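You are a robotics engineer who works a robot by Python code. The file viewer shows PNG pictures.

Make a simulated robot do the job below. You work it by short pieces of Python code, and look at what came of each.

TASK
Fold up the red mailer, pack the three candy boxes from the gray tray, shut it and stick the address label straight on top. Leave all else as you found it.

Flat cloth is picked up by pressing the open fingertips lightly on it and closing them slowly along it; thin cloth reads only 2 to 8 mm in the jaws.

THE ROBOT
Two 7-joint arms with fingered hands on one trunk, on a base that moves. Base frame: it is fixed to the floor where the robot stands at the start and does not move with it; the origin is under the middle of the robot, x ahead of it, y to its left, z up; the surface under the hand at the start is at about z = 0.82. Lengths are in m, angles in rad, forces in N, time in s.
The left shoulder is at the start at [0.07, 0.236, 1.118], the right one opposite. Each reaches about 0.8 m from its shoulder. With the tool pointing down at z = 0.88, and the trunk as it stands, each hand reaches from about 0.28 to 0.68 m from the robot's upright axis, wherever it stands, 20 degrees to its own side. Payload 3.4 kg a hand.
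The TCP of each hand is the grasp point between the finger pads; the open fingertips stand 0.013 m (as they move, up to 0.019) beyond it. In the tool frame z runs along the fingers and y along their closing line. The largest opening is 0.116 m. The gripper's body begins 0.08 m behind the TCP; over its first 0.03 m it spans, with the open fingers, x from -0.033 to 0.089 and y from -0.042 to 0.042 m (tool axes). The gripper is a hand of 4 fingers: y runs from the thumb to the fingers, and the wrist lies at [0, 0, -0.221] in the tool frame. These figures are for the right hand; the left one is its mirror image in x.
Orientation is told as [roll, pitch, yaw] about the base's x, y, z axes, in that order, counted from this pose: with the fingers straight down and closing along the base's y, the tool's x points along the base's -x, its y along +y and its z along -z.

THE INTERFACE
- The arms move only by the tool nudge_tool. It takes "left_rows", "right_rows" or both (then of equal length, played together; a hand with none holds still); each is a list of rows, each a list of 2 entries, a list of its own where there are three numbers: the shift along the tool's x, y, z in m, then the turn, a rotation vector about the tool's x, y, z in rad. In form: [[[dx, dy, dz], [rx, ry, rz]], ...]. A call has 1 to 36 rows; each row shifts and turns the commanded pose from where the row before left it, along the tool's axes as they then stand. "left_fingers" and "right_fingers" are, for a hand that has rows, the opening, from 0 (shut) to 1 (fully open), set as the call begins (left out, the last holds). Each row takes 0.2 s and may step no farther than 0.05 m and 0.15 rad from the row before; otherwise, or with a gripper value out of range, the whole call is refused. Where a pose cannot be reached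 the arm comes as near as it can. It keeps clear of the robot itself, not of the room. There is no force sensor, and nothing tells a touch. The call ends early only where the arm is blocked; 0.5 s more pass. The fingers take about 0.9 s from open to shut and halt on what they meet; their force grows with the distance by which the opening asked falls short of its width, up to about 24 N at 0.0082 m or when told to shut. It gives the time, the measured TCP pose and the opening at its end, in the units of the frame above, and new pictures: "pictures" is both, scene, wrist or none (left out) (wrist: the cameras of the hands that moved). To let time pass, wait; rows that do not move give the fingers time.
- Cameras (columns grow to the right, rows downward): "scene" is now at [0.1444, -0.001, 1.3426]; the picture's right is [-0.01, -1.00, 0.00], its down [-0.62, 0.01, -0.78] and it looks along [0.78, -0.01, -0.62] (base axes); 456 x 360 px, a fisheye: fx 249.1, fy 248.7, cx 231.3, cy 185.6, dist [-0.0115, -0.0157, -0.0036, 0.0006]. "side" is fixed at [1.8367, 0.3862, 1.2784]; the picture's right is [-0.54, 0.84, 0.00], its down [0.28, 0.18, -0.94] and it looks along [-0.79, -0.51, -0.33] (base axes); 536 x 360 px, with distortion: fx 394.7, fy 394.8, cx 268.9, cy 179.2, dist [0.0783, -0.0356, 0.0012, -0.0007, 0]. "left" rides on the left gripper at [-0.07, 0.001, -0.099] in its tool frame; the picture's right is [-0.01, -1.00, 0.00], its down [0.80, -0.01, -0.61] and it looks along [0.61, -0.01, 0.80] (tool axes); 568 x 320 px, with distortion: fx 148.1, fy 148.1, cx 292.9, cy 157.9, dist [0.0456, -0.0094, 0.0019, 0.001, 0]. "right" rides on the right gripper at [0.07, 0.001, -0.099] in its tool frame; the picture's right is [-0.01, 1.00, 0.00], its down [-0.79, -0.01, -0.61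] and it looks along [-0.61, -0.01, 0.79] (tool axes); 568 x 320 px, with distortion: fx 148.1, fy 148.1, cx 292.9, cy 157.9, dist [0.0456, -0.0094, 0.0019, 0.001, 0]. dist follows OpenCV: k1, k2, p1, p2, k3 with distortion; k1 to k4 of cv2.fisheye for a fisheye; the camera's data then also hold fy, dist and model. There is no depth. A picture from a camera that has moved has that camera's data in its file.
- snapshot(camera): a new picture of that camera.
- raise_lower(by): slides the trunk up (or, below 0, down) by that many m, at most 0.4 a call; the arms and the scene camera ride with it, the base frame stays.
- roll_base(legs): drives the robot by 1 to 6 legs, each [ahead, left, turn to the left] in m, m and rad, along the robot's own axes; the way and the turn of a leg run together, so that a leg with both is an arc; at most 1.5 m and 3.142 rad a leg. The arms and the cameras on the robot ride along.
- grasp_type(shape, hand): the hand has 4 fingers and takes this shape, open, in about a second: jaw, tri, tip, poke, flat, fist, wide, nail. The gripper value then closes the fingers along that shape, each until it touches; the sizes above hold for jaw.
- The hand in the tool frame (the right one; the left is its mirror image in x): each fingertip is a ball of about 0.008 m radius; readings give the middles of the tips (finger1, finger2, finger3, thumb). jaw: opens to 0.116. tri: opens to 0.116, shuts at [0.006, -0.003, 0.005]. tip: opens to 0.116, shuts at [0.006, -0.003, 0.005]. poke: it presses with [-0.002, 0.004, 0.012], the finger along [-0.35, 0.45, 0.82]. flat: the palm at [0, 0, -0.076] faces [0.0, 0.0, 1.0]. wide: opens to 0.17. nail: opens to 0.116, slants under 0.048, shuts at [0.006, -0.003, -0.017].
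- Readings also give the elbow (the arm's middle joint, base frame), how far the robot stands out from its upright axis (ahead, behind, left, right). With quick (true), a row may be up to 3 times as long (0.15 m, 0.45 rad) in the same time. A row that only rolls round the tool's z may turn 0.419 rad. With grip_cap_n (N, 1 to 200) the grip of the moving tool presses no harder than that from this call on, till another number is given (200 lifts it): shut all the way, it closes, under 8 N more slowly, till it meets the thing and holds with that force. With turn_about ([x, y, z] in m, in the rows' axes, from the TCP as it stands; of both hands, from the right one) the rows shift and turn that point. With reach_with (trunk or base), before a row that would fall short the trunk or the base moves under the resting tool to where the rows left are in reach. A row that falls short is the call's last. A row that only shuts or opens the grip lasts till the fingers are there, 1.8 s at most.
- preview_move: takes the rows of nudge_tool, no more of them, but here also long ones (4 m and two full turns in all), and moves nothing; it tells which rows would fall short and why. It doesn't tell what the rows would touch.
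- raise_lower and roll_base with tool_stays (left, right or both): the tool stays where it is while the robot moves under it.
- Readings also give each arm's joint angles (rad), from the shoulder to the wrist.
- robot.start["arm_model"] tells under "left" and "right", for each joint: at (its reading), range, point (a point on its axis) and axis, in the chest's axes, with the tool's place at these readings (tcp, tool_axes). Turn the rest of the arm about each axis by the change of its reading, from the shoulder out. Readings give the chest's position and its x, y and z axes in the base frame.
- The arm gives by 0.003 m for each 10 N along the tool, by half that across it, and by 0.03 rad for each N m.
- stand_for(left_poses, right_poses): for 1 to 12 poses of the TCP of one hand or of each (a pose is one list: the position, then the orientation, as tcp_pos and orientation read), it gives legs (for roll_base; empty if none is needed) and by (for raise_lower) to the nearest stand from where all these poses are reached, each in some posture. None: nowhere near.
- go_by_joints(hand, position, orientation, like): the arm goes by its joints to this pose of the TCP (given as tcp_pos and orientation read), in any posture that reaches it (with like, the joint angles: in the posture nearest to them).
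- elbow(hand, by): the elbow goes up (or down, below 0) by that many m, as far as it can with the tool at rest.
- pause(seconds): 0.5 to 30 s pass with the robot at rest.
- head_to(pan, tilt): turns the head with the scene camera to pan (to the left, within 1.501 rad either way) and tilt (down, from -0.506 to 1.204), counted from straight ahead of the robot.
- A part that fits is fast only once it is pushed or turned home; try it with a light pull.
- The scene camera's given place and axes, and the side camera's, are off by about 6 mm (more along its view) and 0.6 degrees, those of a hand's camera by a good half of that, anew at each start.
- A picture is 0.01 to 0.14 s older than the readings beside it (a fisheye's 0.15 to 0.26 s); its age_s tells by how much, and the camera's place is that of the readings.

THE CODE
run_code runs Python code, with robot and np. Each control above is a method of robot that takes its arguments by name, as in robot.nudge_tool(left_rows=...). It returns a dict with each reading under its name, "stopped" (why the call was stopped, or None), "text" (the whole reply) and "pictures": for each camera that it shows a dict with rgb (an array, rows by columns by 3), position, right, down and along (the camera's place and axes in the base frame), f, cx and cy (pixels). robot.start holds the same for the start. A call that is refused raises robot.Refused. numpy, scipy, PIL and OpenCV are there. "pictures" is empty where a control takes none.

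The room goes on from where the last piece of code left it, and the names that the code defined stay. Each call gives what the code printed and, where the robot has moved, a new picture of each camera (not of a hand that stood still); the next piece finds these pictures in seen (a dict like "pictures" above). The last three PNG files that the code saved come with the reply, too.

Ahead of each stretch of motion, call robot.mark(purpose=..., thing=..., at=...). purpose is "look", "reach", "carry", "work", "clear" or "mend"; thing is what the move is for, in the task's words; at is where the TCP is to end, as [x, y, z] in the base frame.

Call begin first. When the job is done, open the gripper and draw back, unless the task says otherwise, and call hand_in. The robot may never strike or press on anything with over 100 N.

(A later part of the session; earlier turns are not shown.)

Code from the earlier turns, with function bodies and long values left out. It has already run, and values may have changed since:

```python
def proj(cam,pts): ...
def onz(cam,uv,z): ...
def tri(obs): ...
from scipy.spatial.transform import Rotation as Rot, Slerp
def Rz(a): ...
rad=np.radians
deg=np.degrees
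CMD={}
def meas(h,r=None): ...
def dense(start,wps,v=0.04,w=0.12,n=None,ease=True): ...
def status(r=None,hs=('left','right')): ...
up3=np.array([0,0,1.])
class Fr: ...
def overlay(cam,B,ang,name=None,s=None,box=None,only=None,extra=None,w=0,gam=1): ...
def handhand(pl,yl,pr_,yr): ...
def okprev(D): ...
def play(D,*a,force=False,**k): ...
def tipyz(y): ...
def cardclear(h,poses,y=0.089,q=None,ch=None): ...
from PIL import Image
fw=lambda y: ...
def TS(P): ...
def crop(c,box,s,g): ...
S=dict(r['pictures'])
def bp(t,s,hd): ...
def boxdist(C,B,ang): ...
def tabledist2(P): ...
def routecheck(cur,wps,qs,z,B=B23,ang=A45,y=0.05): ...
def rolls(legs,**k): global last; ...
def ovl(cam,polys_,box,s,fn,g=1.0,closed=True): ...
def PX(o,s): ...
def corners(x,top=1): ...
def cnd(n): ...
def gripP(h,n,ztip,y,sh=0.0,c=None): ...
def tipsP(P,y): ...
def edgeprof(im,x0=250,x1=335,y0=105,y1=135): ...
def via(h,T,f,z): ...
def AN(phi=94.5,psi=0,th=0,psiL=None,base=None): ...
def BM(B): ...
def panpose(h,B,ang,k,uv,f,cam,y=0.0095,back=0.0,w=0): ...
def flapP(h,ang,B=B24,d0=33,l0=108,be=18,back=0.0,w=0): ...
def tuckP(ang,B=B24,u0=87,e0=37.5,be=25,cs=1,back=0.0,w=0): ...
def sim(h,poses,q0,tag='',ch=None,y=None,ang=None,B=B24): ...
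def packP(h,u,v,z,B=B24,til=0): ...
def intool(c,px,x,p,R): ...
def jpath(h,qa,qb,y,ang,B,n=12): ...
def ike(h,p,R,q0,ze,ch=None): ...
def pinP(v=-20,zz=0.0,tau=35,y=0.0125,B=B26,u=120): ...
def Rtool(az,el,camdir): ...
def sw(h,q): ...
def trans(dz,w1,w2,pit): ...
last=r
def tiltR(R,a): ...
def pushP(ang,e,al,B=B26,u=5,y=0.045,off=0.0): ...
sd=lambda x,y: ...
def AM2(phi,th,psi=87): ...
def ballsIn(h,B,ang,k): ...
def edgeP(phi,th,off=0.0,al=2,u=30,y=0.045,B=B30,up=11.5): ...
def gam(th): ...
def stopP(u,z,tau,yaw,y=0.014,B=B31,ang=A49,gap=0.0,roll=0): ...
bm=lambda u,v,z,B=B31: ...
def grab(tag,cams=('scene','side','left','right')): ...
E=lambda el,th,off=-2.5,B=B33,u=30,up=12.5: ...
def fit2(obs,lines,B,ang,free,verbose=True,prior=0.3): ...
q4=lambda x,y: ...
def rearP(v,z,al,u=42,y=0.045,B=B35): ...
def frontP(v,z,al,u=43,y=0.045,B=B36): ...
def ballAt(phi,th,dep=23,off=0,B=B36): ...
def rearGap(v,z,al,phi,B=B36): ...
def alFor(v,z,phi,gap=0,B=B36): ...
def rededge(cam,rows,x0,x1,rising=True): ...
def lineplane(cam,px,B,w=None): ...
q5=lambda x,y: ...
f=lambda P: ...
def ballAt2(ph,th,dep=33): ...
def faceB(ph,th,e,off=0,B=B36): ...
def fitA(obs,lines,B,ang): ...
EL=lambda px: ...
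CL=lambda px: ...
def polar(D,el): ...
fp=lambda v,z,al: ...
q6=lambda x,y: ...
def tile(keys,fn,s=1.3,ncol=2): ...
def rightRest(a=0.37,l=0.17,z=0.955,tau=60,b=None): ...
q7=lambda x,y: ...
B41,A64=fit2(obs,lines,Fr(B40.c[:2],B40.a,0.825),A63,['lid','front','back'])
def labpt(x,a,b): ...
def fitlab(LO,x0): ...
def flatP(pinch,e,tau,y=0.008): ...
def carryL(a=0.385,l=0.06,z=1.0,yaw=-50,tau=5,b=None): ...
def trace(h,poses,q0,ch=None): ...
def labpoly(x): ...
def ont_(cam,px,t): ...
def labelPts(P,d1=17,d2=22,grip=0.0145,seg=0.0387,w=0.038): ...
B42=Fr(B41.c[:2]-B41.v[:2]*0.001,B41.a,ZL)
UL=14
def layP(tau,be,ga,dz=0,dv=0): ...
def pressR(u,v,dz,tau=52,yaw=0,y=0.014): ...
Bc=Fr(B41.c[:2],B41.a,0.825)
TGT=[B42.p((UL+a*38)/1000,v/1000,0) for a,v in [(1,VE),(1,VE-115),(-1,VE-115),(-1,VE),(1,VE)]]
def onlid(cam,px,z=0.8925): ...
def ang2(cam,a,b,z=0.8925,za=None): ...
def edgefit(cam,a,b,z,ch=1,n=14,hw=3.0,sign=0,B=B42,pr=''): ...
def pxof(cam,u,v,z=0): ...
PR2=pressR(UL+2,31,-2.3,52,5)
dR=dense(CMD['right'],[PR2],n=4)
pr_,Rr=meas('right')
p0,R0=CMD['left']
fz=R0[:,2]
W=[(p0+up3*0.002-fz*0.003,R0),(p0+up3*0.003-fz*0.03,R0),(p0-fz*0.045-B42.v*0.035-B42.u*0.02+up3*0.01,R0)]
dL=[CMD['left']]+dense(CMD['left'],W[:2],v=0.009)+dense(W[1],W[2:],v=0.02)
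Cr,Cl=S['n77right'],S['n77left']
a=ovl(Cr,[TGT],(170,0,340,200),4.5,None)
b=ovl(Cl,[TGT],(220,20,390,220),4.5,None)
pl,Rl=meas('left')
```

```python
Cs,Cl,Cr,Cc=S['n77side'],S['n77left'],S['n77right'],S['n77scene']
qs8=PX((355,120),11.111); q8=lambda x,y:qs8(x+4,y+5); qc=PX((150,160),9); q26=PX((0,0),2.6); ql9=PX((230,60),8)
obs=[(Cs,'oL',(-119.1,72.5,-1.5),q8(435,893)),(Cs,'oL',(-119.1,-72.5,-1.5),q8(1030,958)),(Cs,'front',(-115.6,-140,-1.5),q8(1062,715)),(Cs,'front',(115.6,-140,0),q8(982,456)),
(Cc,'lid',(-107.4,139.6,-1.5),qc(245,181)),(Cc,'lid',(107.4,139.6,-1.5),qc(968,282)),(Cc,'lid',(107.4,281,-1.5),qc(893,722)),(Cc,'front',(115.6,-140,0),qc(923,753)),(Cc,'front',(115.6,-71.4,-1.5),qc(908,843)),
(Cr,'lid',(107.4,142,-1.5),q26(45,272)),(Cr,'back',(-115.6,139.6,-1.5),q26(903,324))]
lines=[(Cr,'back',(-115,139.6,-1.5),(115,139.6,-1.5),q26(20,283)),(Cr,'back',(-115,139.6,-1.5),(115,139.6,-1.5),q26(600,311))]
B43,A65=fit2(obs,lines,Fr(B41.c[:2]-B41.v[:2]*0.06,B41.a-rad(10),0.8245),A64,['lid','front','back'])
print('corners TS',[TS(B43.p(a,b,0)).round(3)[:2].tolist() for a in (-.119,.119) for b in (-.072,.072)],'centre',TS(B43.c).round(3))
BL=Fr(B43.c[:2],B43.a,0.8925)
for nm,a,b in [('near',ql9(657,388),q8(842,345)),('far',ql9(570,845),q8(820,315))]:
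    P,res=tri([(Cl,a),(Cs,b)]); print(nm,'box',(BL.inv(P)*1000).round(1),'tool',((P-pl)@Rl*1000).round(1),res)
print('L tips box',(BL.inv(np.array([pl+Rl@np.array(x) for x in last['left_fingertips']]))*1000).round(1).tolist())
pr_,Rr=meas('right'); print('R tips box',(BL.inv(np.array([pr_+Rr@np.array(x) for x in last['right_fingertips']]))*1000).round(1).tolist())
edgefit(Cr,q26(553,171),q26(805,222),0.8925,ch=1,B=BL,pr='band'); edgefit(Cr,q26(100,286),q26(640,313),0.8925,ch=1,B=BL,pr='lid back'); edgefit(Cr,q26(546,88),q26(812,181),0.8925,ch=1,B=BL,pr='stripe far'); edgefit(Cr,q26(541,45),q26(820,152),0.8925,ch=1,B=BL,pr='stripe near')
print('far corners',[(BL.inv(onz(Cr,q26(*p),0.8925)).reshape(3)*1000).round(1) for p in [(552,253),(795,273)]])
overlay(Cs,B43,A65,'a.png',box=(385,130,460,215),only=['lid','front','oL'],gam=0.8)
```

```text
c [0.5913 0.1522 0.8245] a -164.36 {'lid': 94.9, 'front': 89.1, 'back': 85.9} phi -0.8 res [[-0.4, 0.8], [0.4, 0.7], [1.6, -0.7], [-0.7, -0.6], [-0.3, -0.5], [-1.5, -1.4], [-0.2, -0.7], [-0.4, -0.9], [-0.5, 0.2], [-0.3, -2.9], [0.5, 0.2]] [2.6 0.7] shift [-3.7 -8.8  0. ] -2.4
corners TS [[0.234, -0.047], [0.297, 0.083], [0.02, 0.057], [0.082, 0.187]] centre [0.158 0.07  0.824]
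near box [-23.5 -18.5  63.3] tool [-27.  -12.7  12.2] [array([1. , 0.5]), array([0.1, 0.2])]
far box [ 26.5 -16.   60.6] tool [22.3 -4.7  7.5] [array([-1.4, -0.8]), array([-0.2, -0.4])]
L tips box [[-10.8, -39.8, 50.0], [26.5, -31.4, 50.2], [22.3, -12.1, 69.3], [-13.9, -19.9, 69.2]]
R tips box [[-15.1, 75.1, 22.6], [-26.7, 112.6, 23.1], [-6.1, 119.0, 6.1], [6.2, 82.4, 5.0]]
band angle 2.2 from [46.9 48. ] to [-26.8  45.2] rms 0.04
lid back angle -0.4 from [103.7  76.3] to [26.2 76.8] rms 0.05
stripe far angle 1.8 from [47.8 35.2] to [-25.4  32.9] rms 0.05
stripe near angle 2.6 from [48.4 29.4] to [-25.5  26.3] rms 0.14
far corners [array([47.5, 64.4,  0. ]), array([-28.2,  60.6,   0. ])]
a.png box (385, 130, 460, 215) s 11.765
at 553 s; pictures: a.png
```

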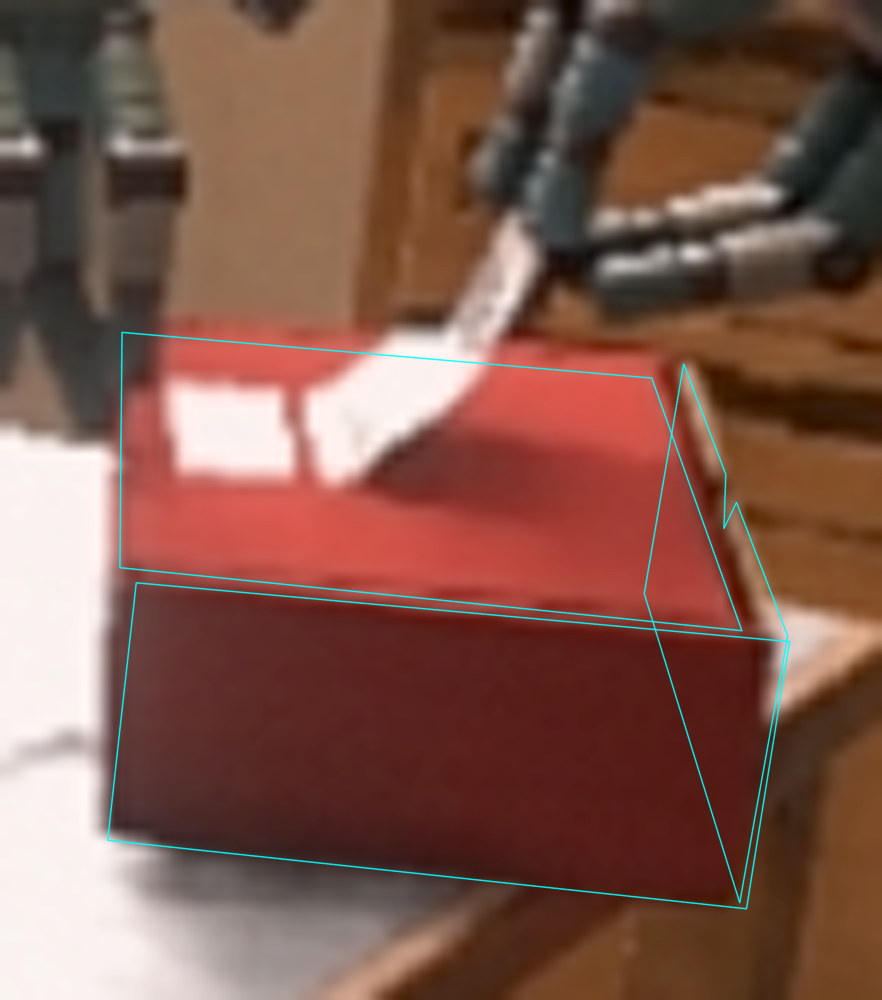

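```python
B42_old=B42; B42=Fr(B43.c[:2],B43.a,0.8925); Bc=Fr(B43.c[:2],B43.a,0.8245)
print('right yaw now',deg(np.arctan2(*( (-CMD['right'][1][:,0])@np.stack([-B42.u,B42.v],1)))))
YR=17.4
PU=pressR(4,100,12,52,YR); PA=pressR(8,58,12,52,YR); PB=pressR(8,56,-7,52,YR)
print(Rot.from_matrix(CMD['right'][1].T@PA[1]).magnitude())
dR=dense(CMD['right'],[PU,PA],v=0.014)+dense(PA,[PB],v=0.006)
for P in (PA,PB): print((B42.inv(np.array([P[0]+P[1]@np.array([x,y,0.003]) for x in (0.019,-0.019) for y in (0.014,-0.014)]))*1000).round(0).tolist(),handhand(CMD['left'],0.026,P,0.014))
print(len(dR),cardclear('right',dR,y=0.014),okprev({'right':dR}))
```

```text
right yaw now 17.386951321071088
0.00022774241034522307
[[-7.0, 33.0, 37.0], [14.0, 40.0, 20.0], [-19.0, 70.0, 37.0], [2.0, 76.0, 20.0]] (0.029, 'tipb-', 'proxc+')
[[-7.0, 31.0, 18.0], [14.0, 38.0, 1.0], [-19.0, 68.0, 18.0], [2.0, 74.0, 1.0]] (0.025, 'tipb-', 'proxc+')
11 [110, 109, 113, 121, 134, 142, 142, 142, 143, 144, 144] True
at 553 s; pictures: scene, side
```

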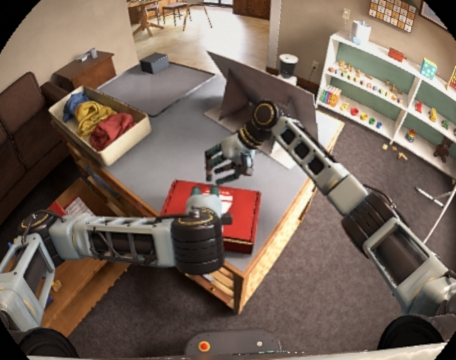

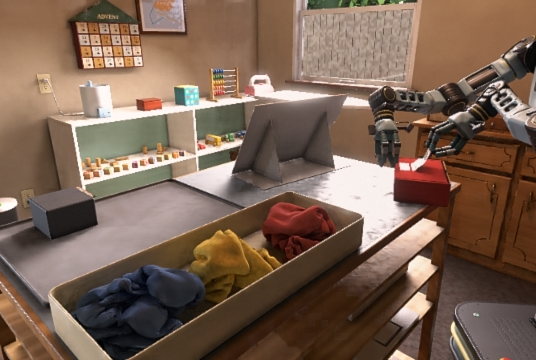

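```python
status()
print(len(dR))
for p in dR: print(np.round(B42.inv(p[0])*1000,1) if hasattr(B42,'inv') else p[0])
```

```text
left [0.5768 0.1788 0.9552] rpy [-0.79  -0.006  0.502] err mm [ 0.1 -2.  -0.9] rad [-0.001 -0.007  0.004] w 0.0113 q [0.986, 0.464, -1.482, 2.243, 0.241, -1.796, -1.599] elb [0.7711, 0.4494, 1.07]
right [0.6252 0.06   0.9108] rpy [ 0.666  0.    -0.995] err mm [-1.1 -0.8  1.1] rad [ 0.002 -0.002 -0.001] w 0.0111 q [0.908, 0.159, -0.752, 1.07, 1.255, -1.414, -1.103] elb [0.2558, 0.1567, 1.0564]
t 553.1 stopped None base [0.345, 0.5437, -1.076] chest [0.3435, 0.5389, 1.2135]
11
[-7.4 97.8 24.4]
[-4.  96.9 31. ]
[-1.7 91.4 31. ]
[-0.6 80.3 31. ]
[-0.5 64.6 31. ]
[-0.8 55.3 31. ]
[-0.8 55.  28.6]
[-0.8 54.5 23.9]
[-0.8 54.  19.1]
[-0.8 53.5 14.4]
[-0.8 53.3 12. ]
at 553 s; pictures: none, as the robot has not moved
```

```python
grab('p0')
Image.fromarray(np.hstack([crop(S['p0left'],(130,0,460,320),2,1.1),crop(S['p0right'],(130,0,460,320),2,1.1)])).save('a.png')
Image.fromarray(crop(S['p0scene'],(130,90,370,320),4,1.0)).save('b.png')
print([handhand(CMD['left'],0.0135,p,0.014) for p in dR[::2]])
```

```text
[(0.056, 'distb-', 'cam'), (0.055, 'distb-', 'cam'), (0.039, 'distb-', 'cam'), (0.034, 'distb-', 'cam'), (0.034, 'distb-', 'cam'), (0.034, 'tipb-', 'proxc+')]
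at 553 s; pictures: a.png, b.png
```

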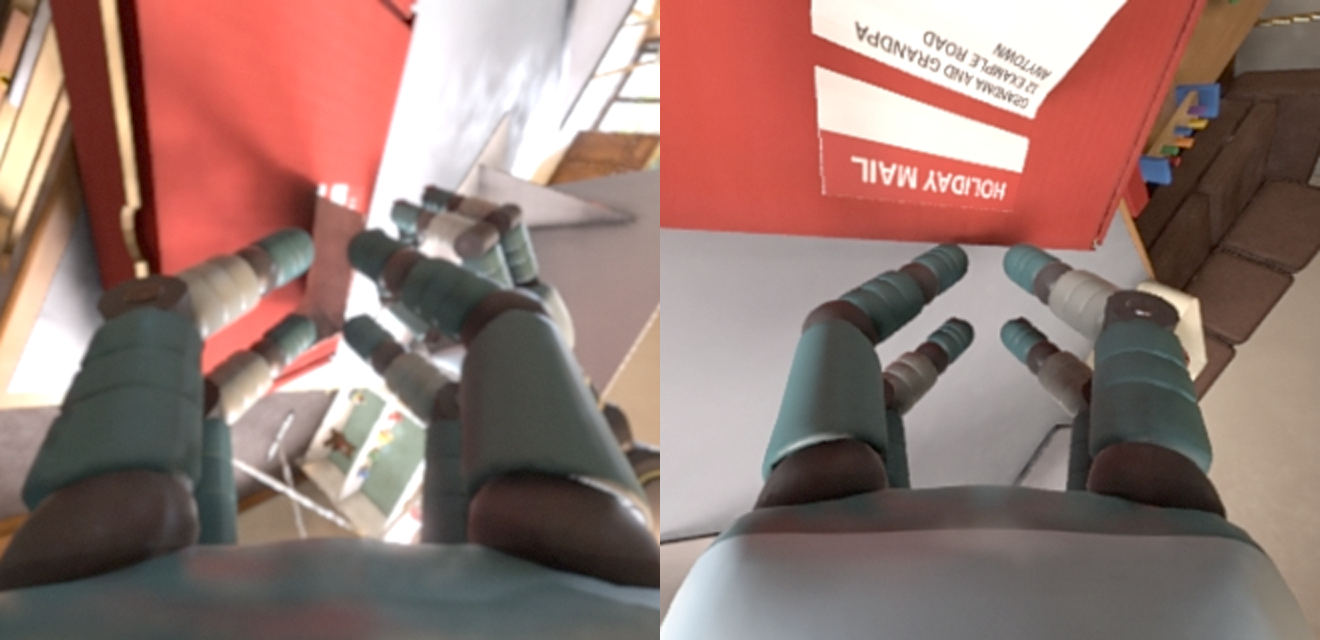

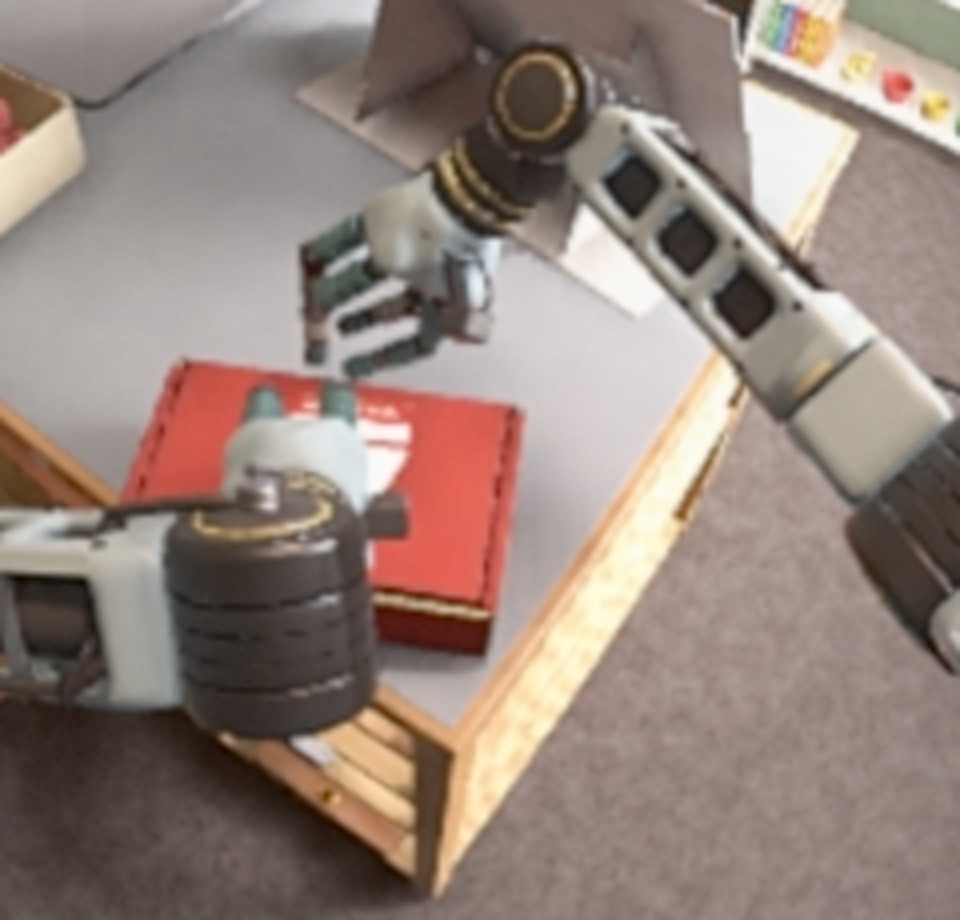

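```python
robot.mark(purpose='mend',thing='address label: pin its stuck end on the lid',at=[float(x) for x in dR[-1][0]])
r=play({'right':dR})
status()
grab('p1')
Image.fromarray(np.hstack([crop(S['p1left'],(130,0,460,320),2,1.1),crop(S['p1right'],(130,0,460,320),2,1.1)])).save('a.png')
Image.fromarray(crop(S['p1scene'],(130,90,370,320),4,1.0)).save('b.png')
```

```text
right [0.6051 0.1011 0.9077] rpy [ 0.666 -0.002 -0.995] err mm [-1.3 -0.1  3.2] rad [-0.    -0.003 -0.001] w 0.0113 q [0.775, 0.255, -0.759, 1.356, 1.227, -1.419, -0.97] elb [0.2232, 0.1659, 1.0301]
t 555.9 stopped None base [0.345, 0.5437, -1.076] chest [0.3436, 0.5392, 1.2142]
left [0.5748 0.1803 0.9554] rpy [-0.786 -0.005  0.5  ] err mm [-1.9 -0.5 -0.7] rad [ 0.002 -0.005  0.002] w 0.0112 q [0.986, 0.466, -1.482, 2.243, 0.243, -1.794, -1.6] elb [0.7711, 0.4494, 1.07]
right [0.6051 0.1011 0.9077] rpy [ 0.666 -0.002 -0.995] err mm [-1.3 -0.1  3.2] rad [-0.    -0.003 -0.001] w 0.0113 q [0.775, 0.255, -0.759, 1.356, 1.227, -1.419, -0.97] elb [0.2232, 0.1659, 1.0301]
t 555.9 stopped None base [0.345, 0.5437, -1.076] chest [0.3436, 0.5392, 1.2142]
at 556 s; pictures: scene, right, side, a.png, b.png
```

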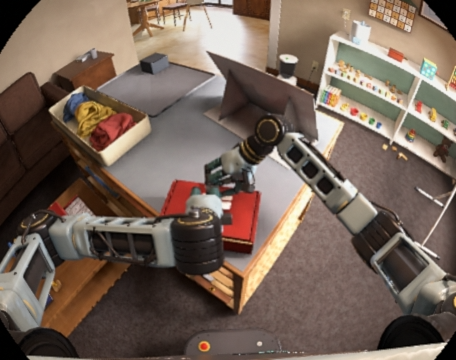

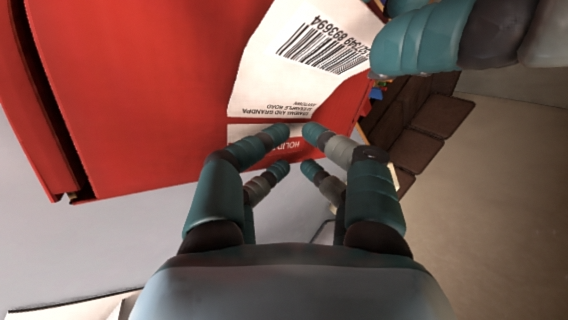

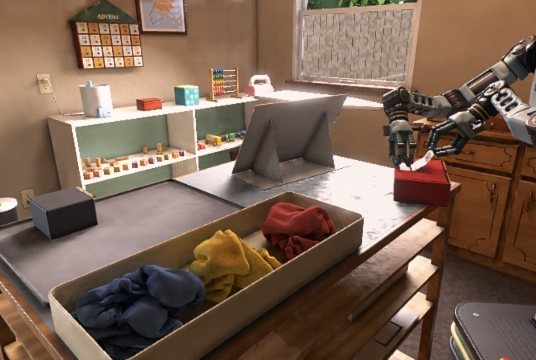

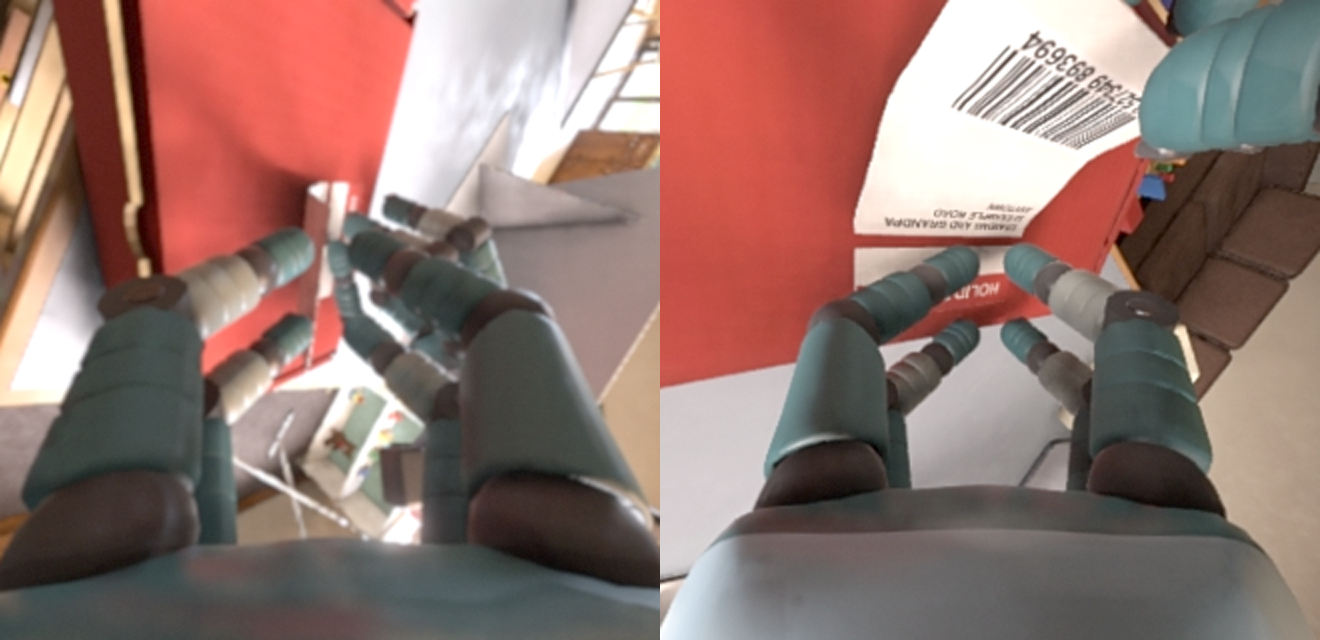

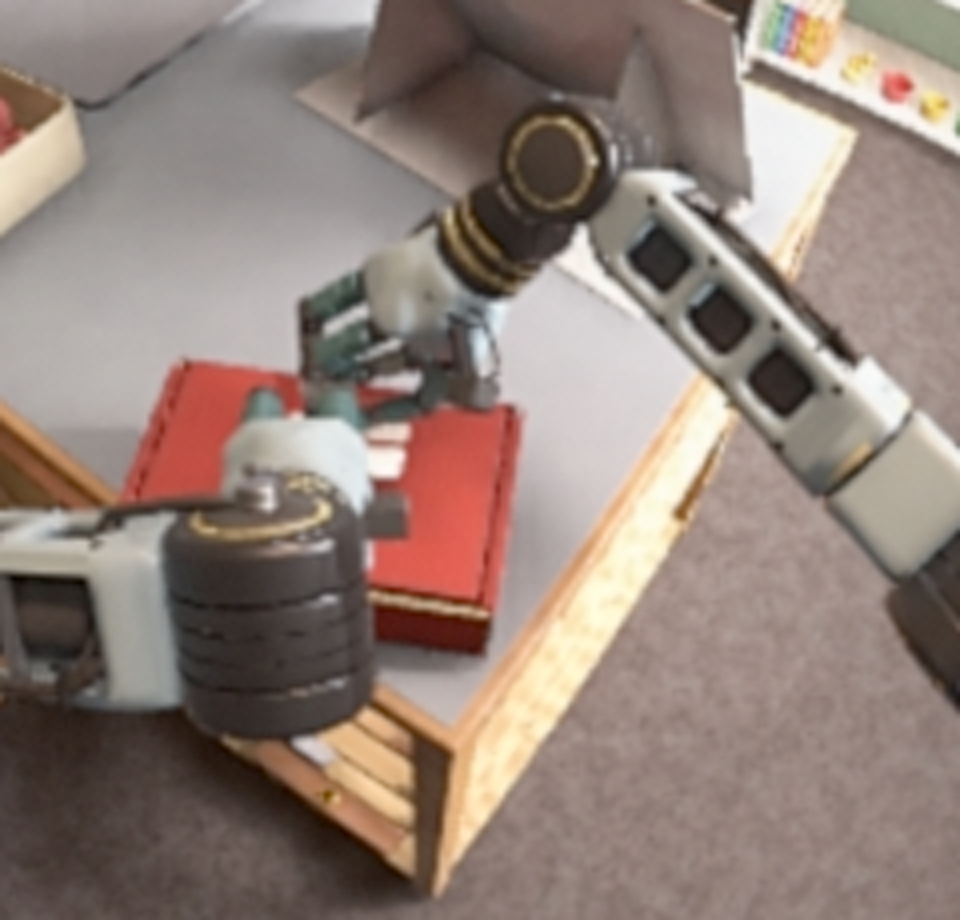

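```python
Image.fromarray(crop(S['p1right'],(210,0,568,170),4,1.0)).save('a.png')
Image.fromarray(crop(S['p1left'],(230,70,390,220),6,1.0)).save('b.png')
Image.fromarray(crop(S['p1side'],(380,110,480,215),9,1.1)).save('c.png')
```

```text
at 556 s; pictures: a.png, b.png, c.png
```

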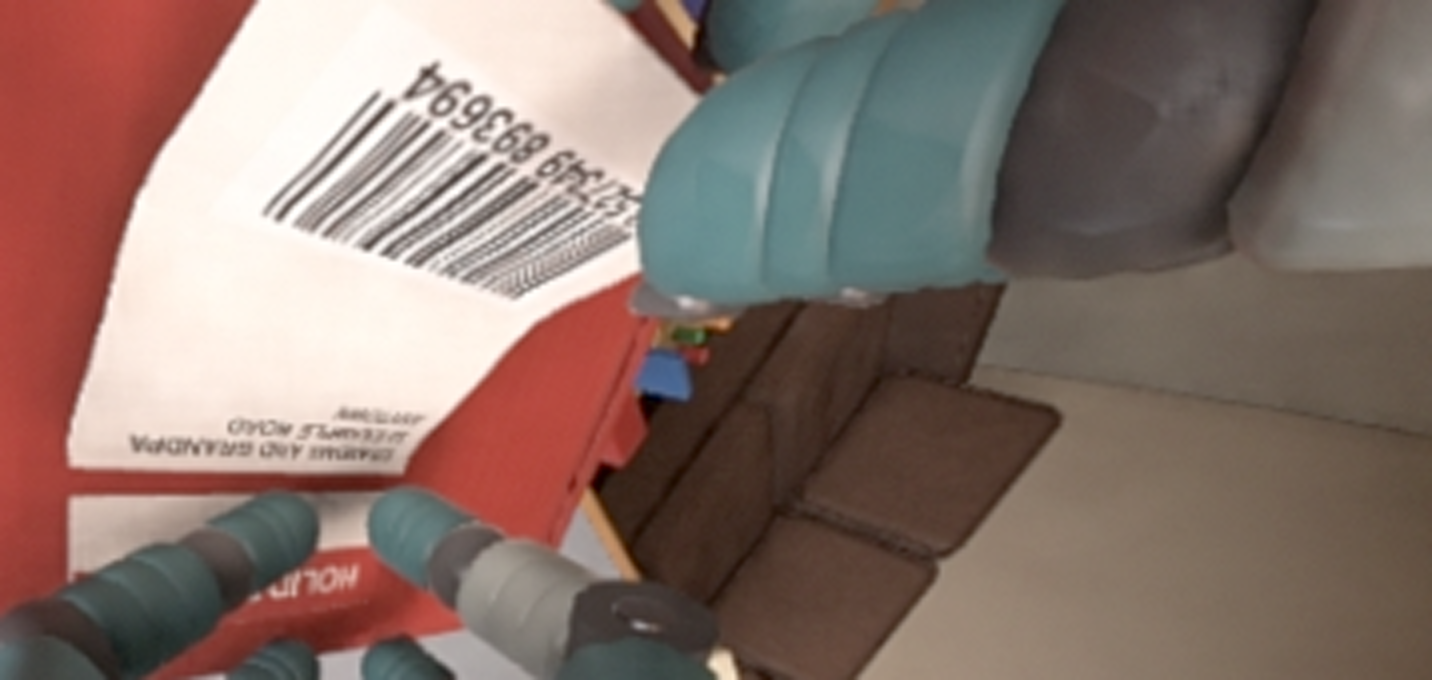

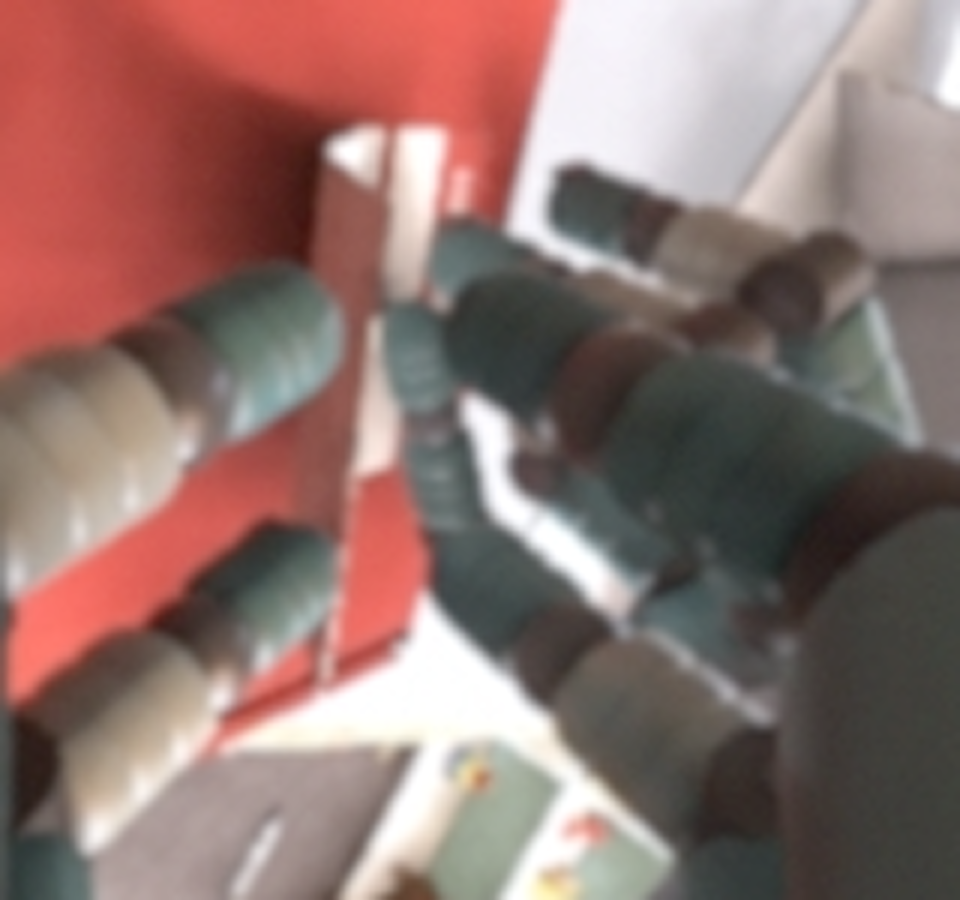

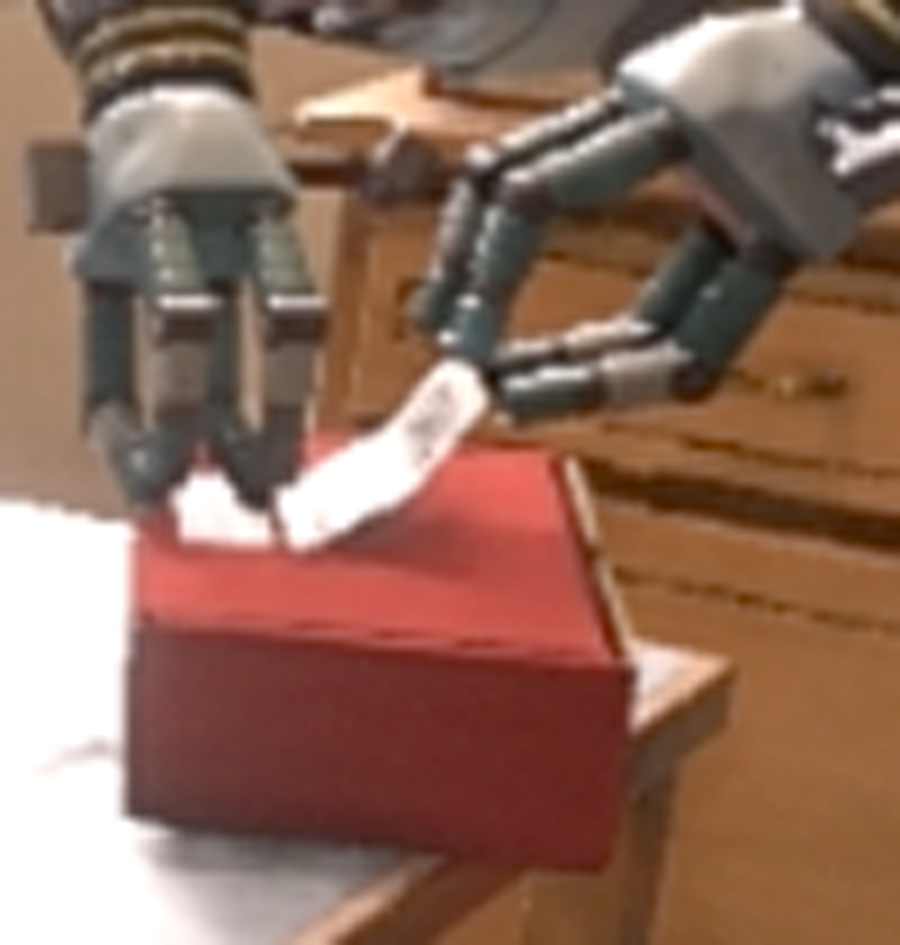

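```python
cl,cr,cs=S['p1left'],S['p1right'],S['p1side']
def bb(P): return np.round(B42.inv(np.array(P))*1000,1)
print('C/B hinge', bb(onz(cr,(227.5,116.3),0.8925)), bb(onz(cr,(312,118),0.8925)), bb(onz(cr,(227.5,123.5),0.8925)))
def tt(*o):
    r=tri(list(o)); return r
print(tt((cr,(250,37.5)),(cl,(230+325/6,70+152/6))))
P=tt((cr,(250,37.5)),(cl,(230+325/6,70+152/6)))
P=P[0] if isinstance(P,tuple) else P
print('B/A corner',bb(P))
for h in ('left','right'):
    m=meas(h); y=0.0135
    print(h,[bb(m[0]+m[1]@np.array([sx*0.019,sy*y,tipyz(y)])) for sx in (1,-1) for sy in (1,-1)])
from scipy.optimize import least_squares
def lab(x):
    u0,vh,yaw,be,ga=x
    e=np.array([np.sin(rad(yaw)),-np.cos(rad(yaw)),0]); w=np.array([np.cos(rad(yaw)),np.sin(rad(yaw)),0]); z=np.array([0,0,1.])
    h0=np.array([u0,vh,0]); h1=h0+38*(e*np.cos(rad(be))+z*np.sin(rad(be))); h2=h1+38*(e*np.cos(rad(ga))+z*np.sin(rad(ga))); hf=h0-38*e
    return {n+s:B42.p(*((h+sg*38*w)/1000)) for n,h in (('f',hf),('0',h0),('1',h1),('2',h2)) for s,sg in (('-',-1),('+',1))}
for x in ([10,25,0,30,55],):
    L=lab(x)
    for k in L: print(k,np.round(proj(cr,L[k]),1),np.round(proj(cl,L[k]),1),np.round(proj(cs,L[k]),1))
```

```text
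C/B hinge [[50.2 30.1  0. ]] [[-28.2  27.2   0. ]] [[50.1 34.7  0. ]]
(array([0.58445653, 0.15336583, 0.88369541]), [array([35. , 35.5]), array([-16.6,  21. ])])
B/A corner [ 6.3 -2.9 -8.8]
left [array([ 28.4, -34.4,  51.1]), array([ 24.2, -15.8,  70.2]), array([ -8.6, -43. ,  51.3]), array([-12.8, -24.4,  70.4])]
right [array([-5.8, 31.1, 21.1]), array([14.5, 37.5,  4.5]), array([-17.1,  67.4,  21.2]), array([ 3.2, 73.8,  4.5])]
f- [302.3 151. ] [313.6  89.9] [399.4 169.6]
f+ [229.  160.6] [302.3 142.3] [399.2 162.6]
0- [312.5 115.8] [294.1  87.5] [412.6 170.6]
0+ [231.4 108.5] [284.9 146.9] [411.7 163.6]
1- [342.   80.6] [284.7  88.1] [425.1 165.6]
1+ [249.6  44.7] [275.7 158.5] [423.5 158.7]
2- [402.2  45.6] [292.1  93.4] [434.4 156.2]
2+ [312.4 -62.3] [279.1 178.1] [432.3 149.7]
at 556 s; pictures: none, as the robot has not moved
```

```python
obs=[(cr,'1-',(342.5,81.3)),(cr,'1+',(250,37.5)),(cl,'1-',(284.2,95.3)),(cl,'2-',(294.2,101.7)),(cl,'2+',(284.2,183.3)),(cs,'2-',(434.4,154.4)),(cs,'1-',(425.8,164.7)),(cr,'f+',(228,160))]
def res(x):
    L=lab(x[:5]); o=[]
    for c,k,p in obs[:-1]:
        d=np.ravel(proj(c,L[k]))-np.array(p)
        if c is cl: d=d-x[5:7]
        o+=list(d)
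    o+=[(x[1]-27)/3,(x[2]-2)/2,x[5]/4,x[6]/4]
    return np.array(o)
s_=least_squares(res,[10,25,0,30,55,0,0]); print(np.round(s_.x,1),np.round(s_.fun,1))
L=lab(s_.x[:5])
for k in L: print(k,bb(L[k]))
```

```text
[11.5 23.  -0.8 32.3 59.9  0.3 -4.9] [ 0.5 -1.9 -1.2  1.1  0.4 -0.8  2.3 -1.2 -2.6  1.7 -0.6  0.7 -0.4  0.4 -1.3 -1.4  0.1 -1.2]
f- [-25.9  61.5   0. ]
f+ [50.1 60.4  0. ]
0- [-26.4  23.5   0. ]
0+ [49.5 22.4  0. ]
1- [-26.9  -8.6  20.3]
1+ [49.1 -9.7 20.3]
2- [-27.2 -27.7  53.1]
2+ [ 48.8 -28.8  53.1]
at 556 s; pictures: none, as the robot has not moved
```

```python
p,R=CMD['left']
tg=(p-B42.v*0.012,R)
dL=dense(CMD['left'],[tg],v=0.004)
robot.mark(purpose='mend',thing='address label: free its end from the left fingers',at=[float(x) for x in tg[0]])
r=play({'left':dL},lf=fw(0.024))
grab('p2')
Image.fromarray(crop(S['p2right'],(150,0,508,200),3,1.0)).save('a.png')
Image.fromarray(crop(S['p2left'],(200,50,400,230),5,1.0)).save('b.png')
Image.fromarray(crop(S['p2side'],(380,110,480,215),9,1.1)).save('c.png')
```

```text
left [0.5722 0.1896 0.9566] rpy [-0.786 -0.003  0.5  ] err mm [-1.3 -2.7  0.5] rad [ 0.001 -0.003  0.002] w 0.0313 q [0.979, 0.471, -1.492, 2.278, 0.232, -1.82, -1.587] elb [0.7733, 0.4521, 1.069]
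t 558.2 stopped None base [0.3451, 0.5438, -1.076] chest [0.343, 0.5403, 1.2125]
at 558 s; pictures: scene, left, side, a.png, b.png, c.png
```

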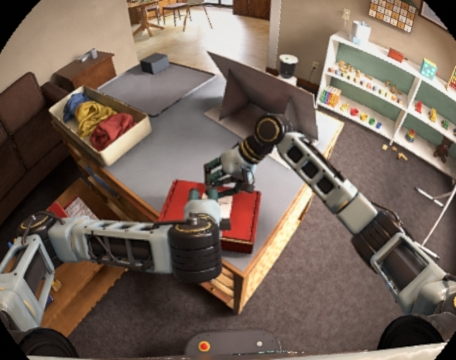

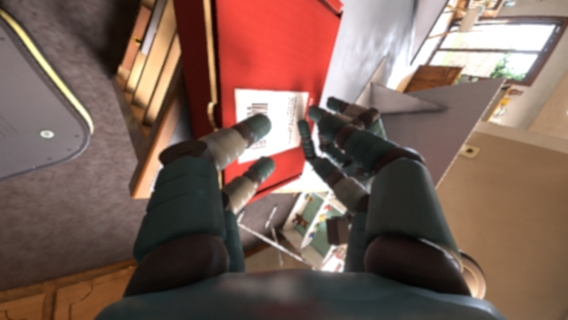

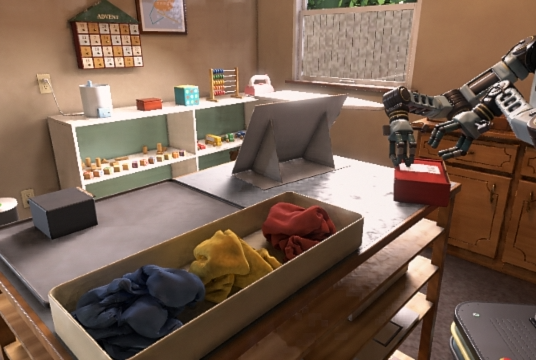

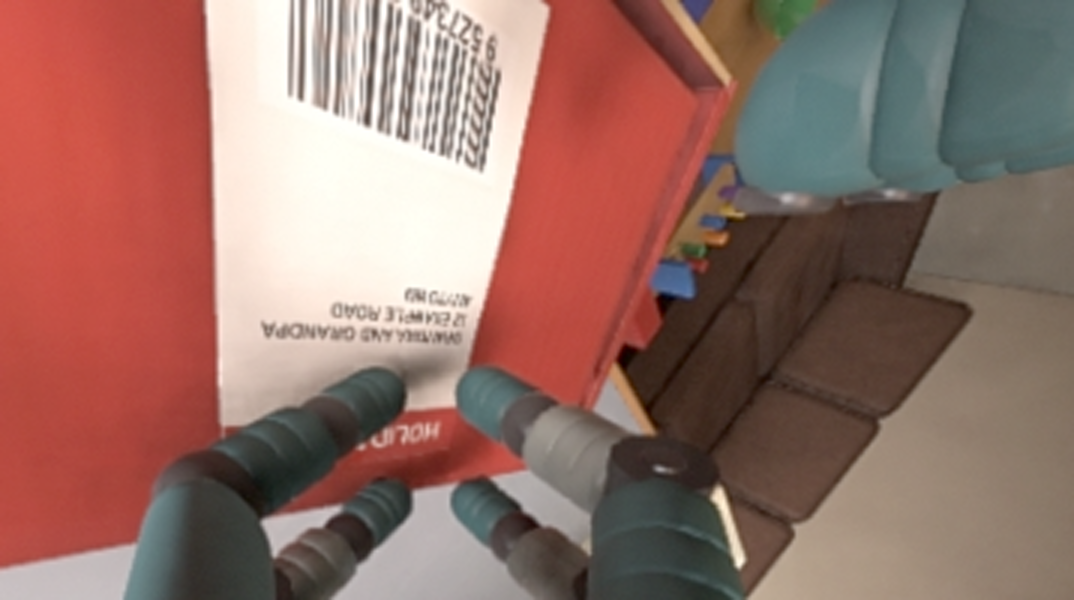

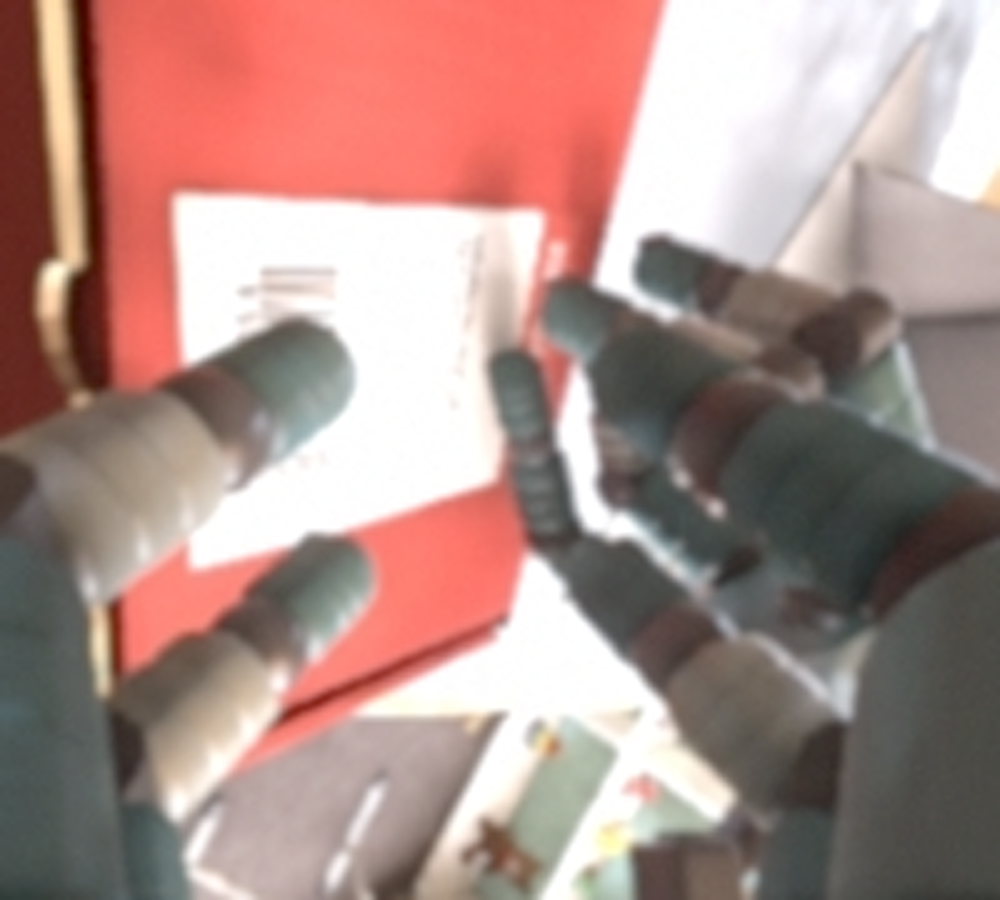

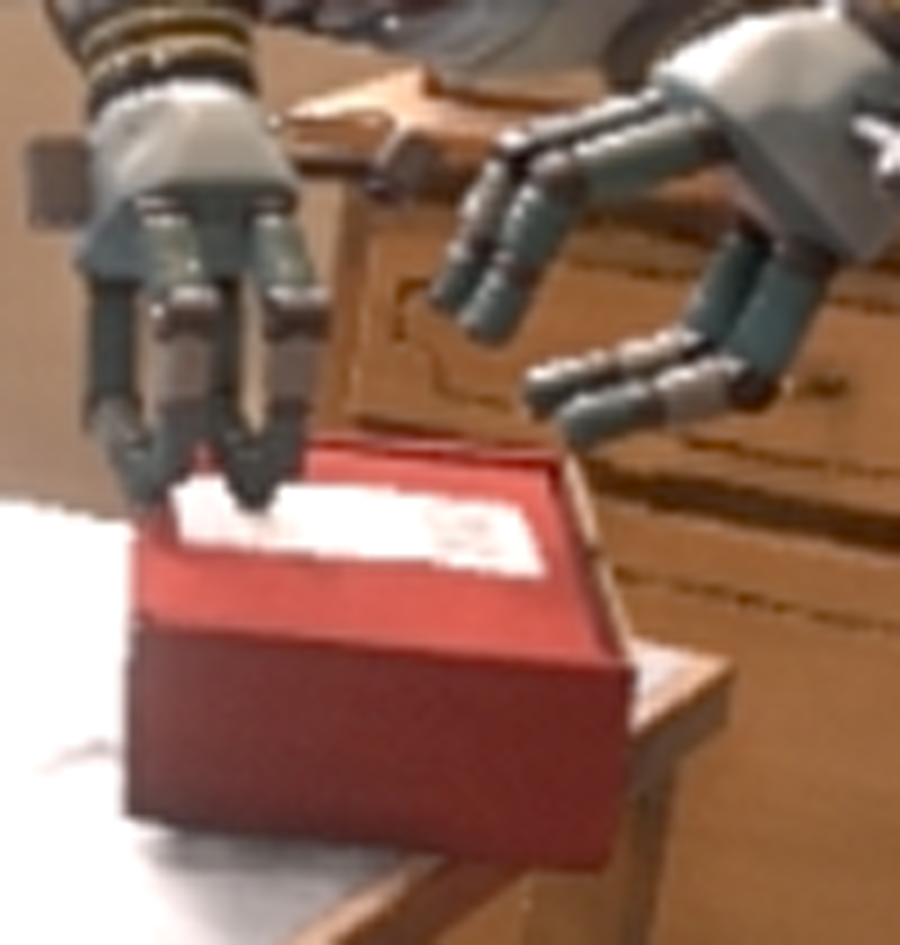

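```python
cl,cr,cs,ch=S['p2left'],S['p2right'],S['p2side'],S['p2scene']
print(A65)
Image.fromarray(np.hstack([crop(S['p1right'],(320,0,420,160),6,1.0),crop(S['p2right'],(320,0,420,160),6,1.0)])).save('a.png')
Image.fromarray(np.hstack([crop(S['p0scene'],(150,170,270,265),6,1.0),crop(S['p2scene'],(150,170,270,265),6,1.0)])).save('b.png')
Image.fromarray(np.hstack([crop(S['p0left'],(160,0,350,200),4,1.0),crop(S['p2left'],(160,0,350,200),4,1.0)])).save('c.png')
```

```text
{'front': np.float64(89.10159614824194), 'back': np.float64(85.88821474978833), 'eFL': 90, 'eBL': 90, 'oL': 90, 'sL': 90, 'iL': 90, 'eFR': 90, 'eBR': 90, 'oR': 90, 'sR': 90, 'iR': 90, 'lid': np.float64(94.88455058495983), 'dR': 87, 'dL': 87, 'tuck': 90}
at 558 s; pictures: a.png, b.png, c.png
```

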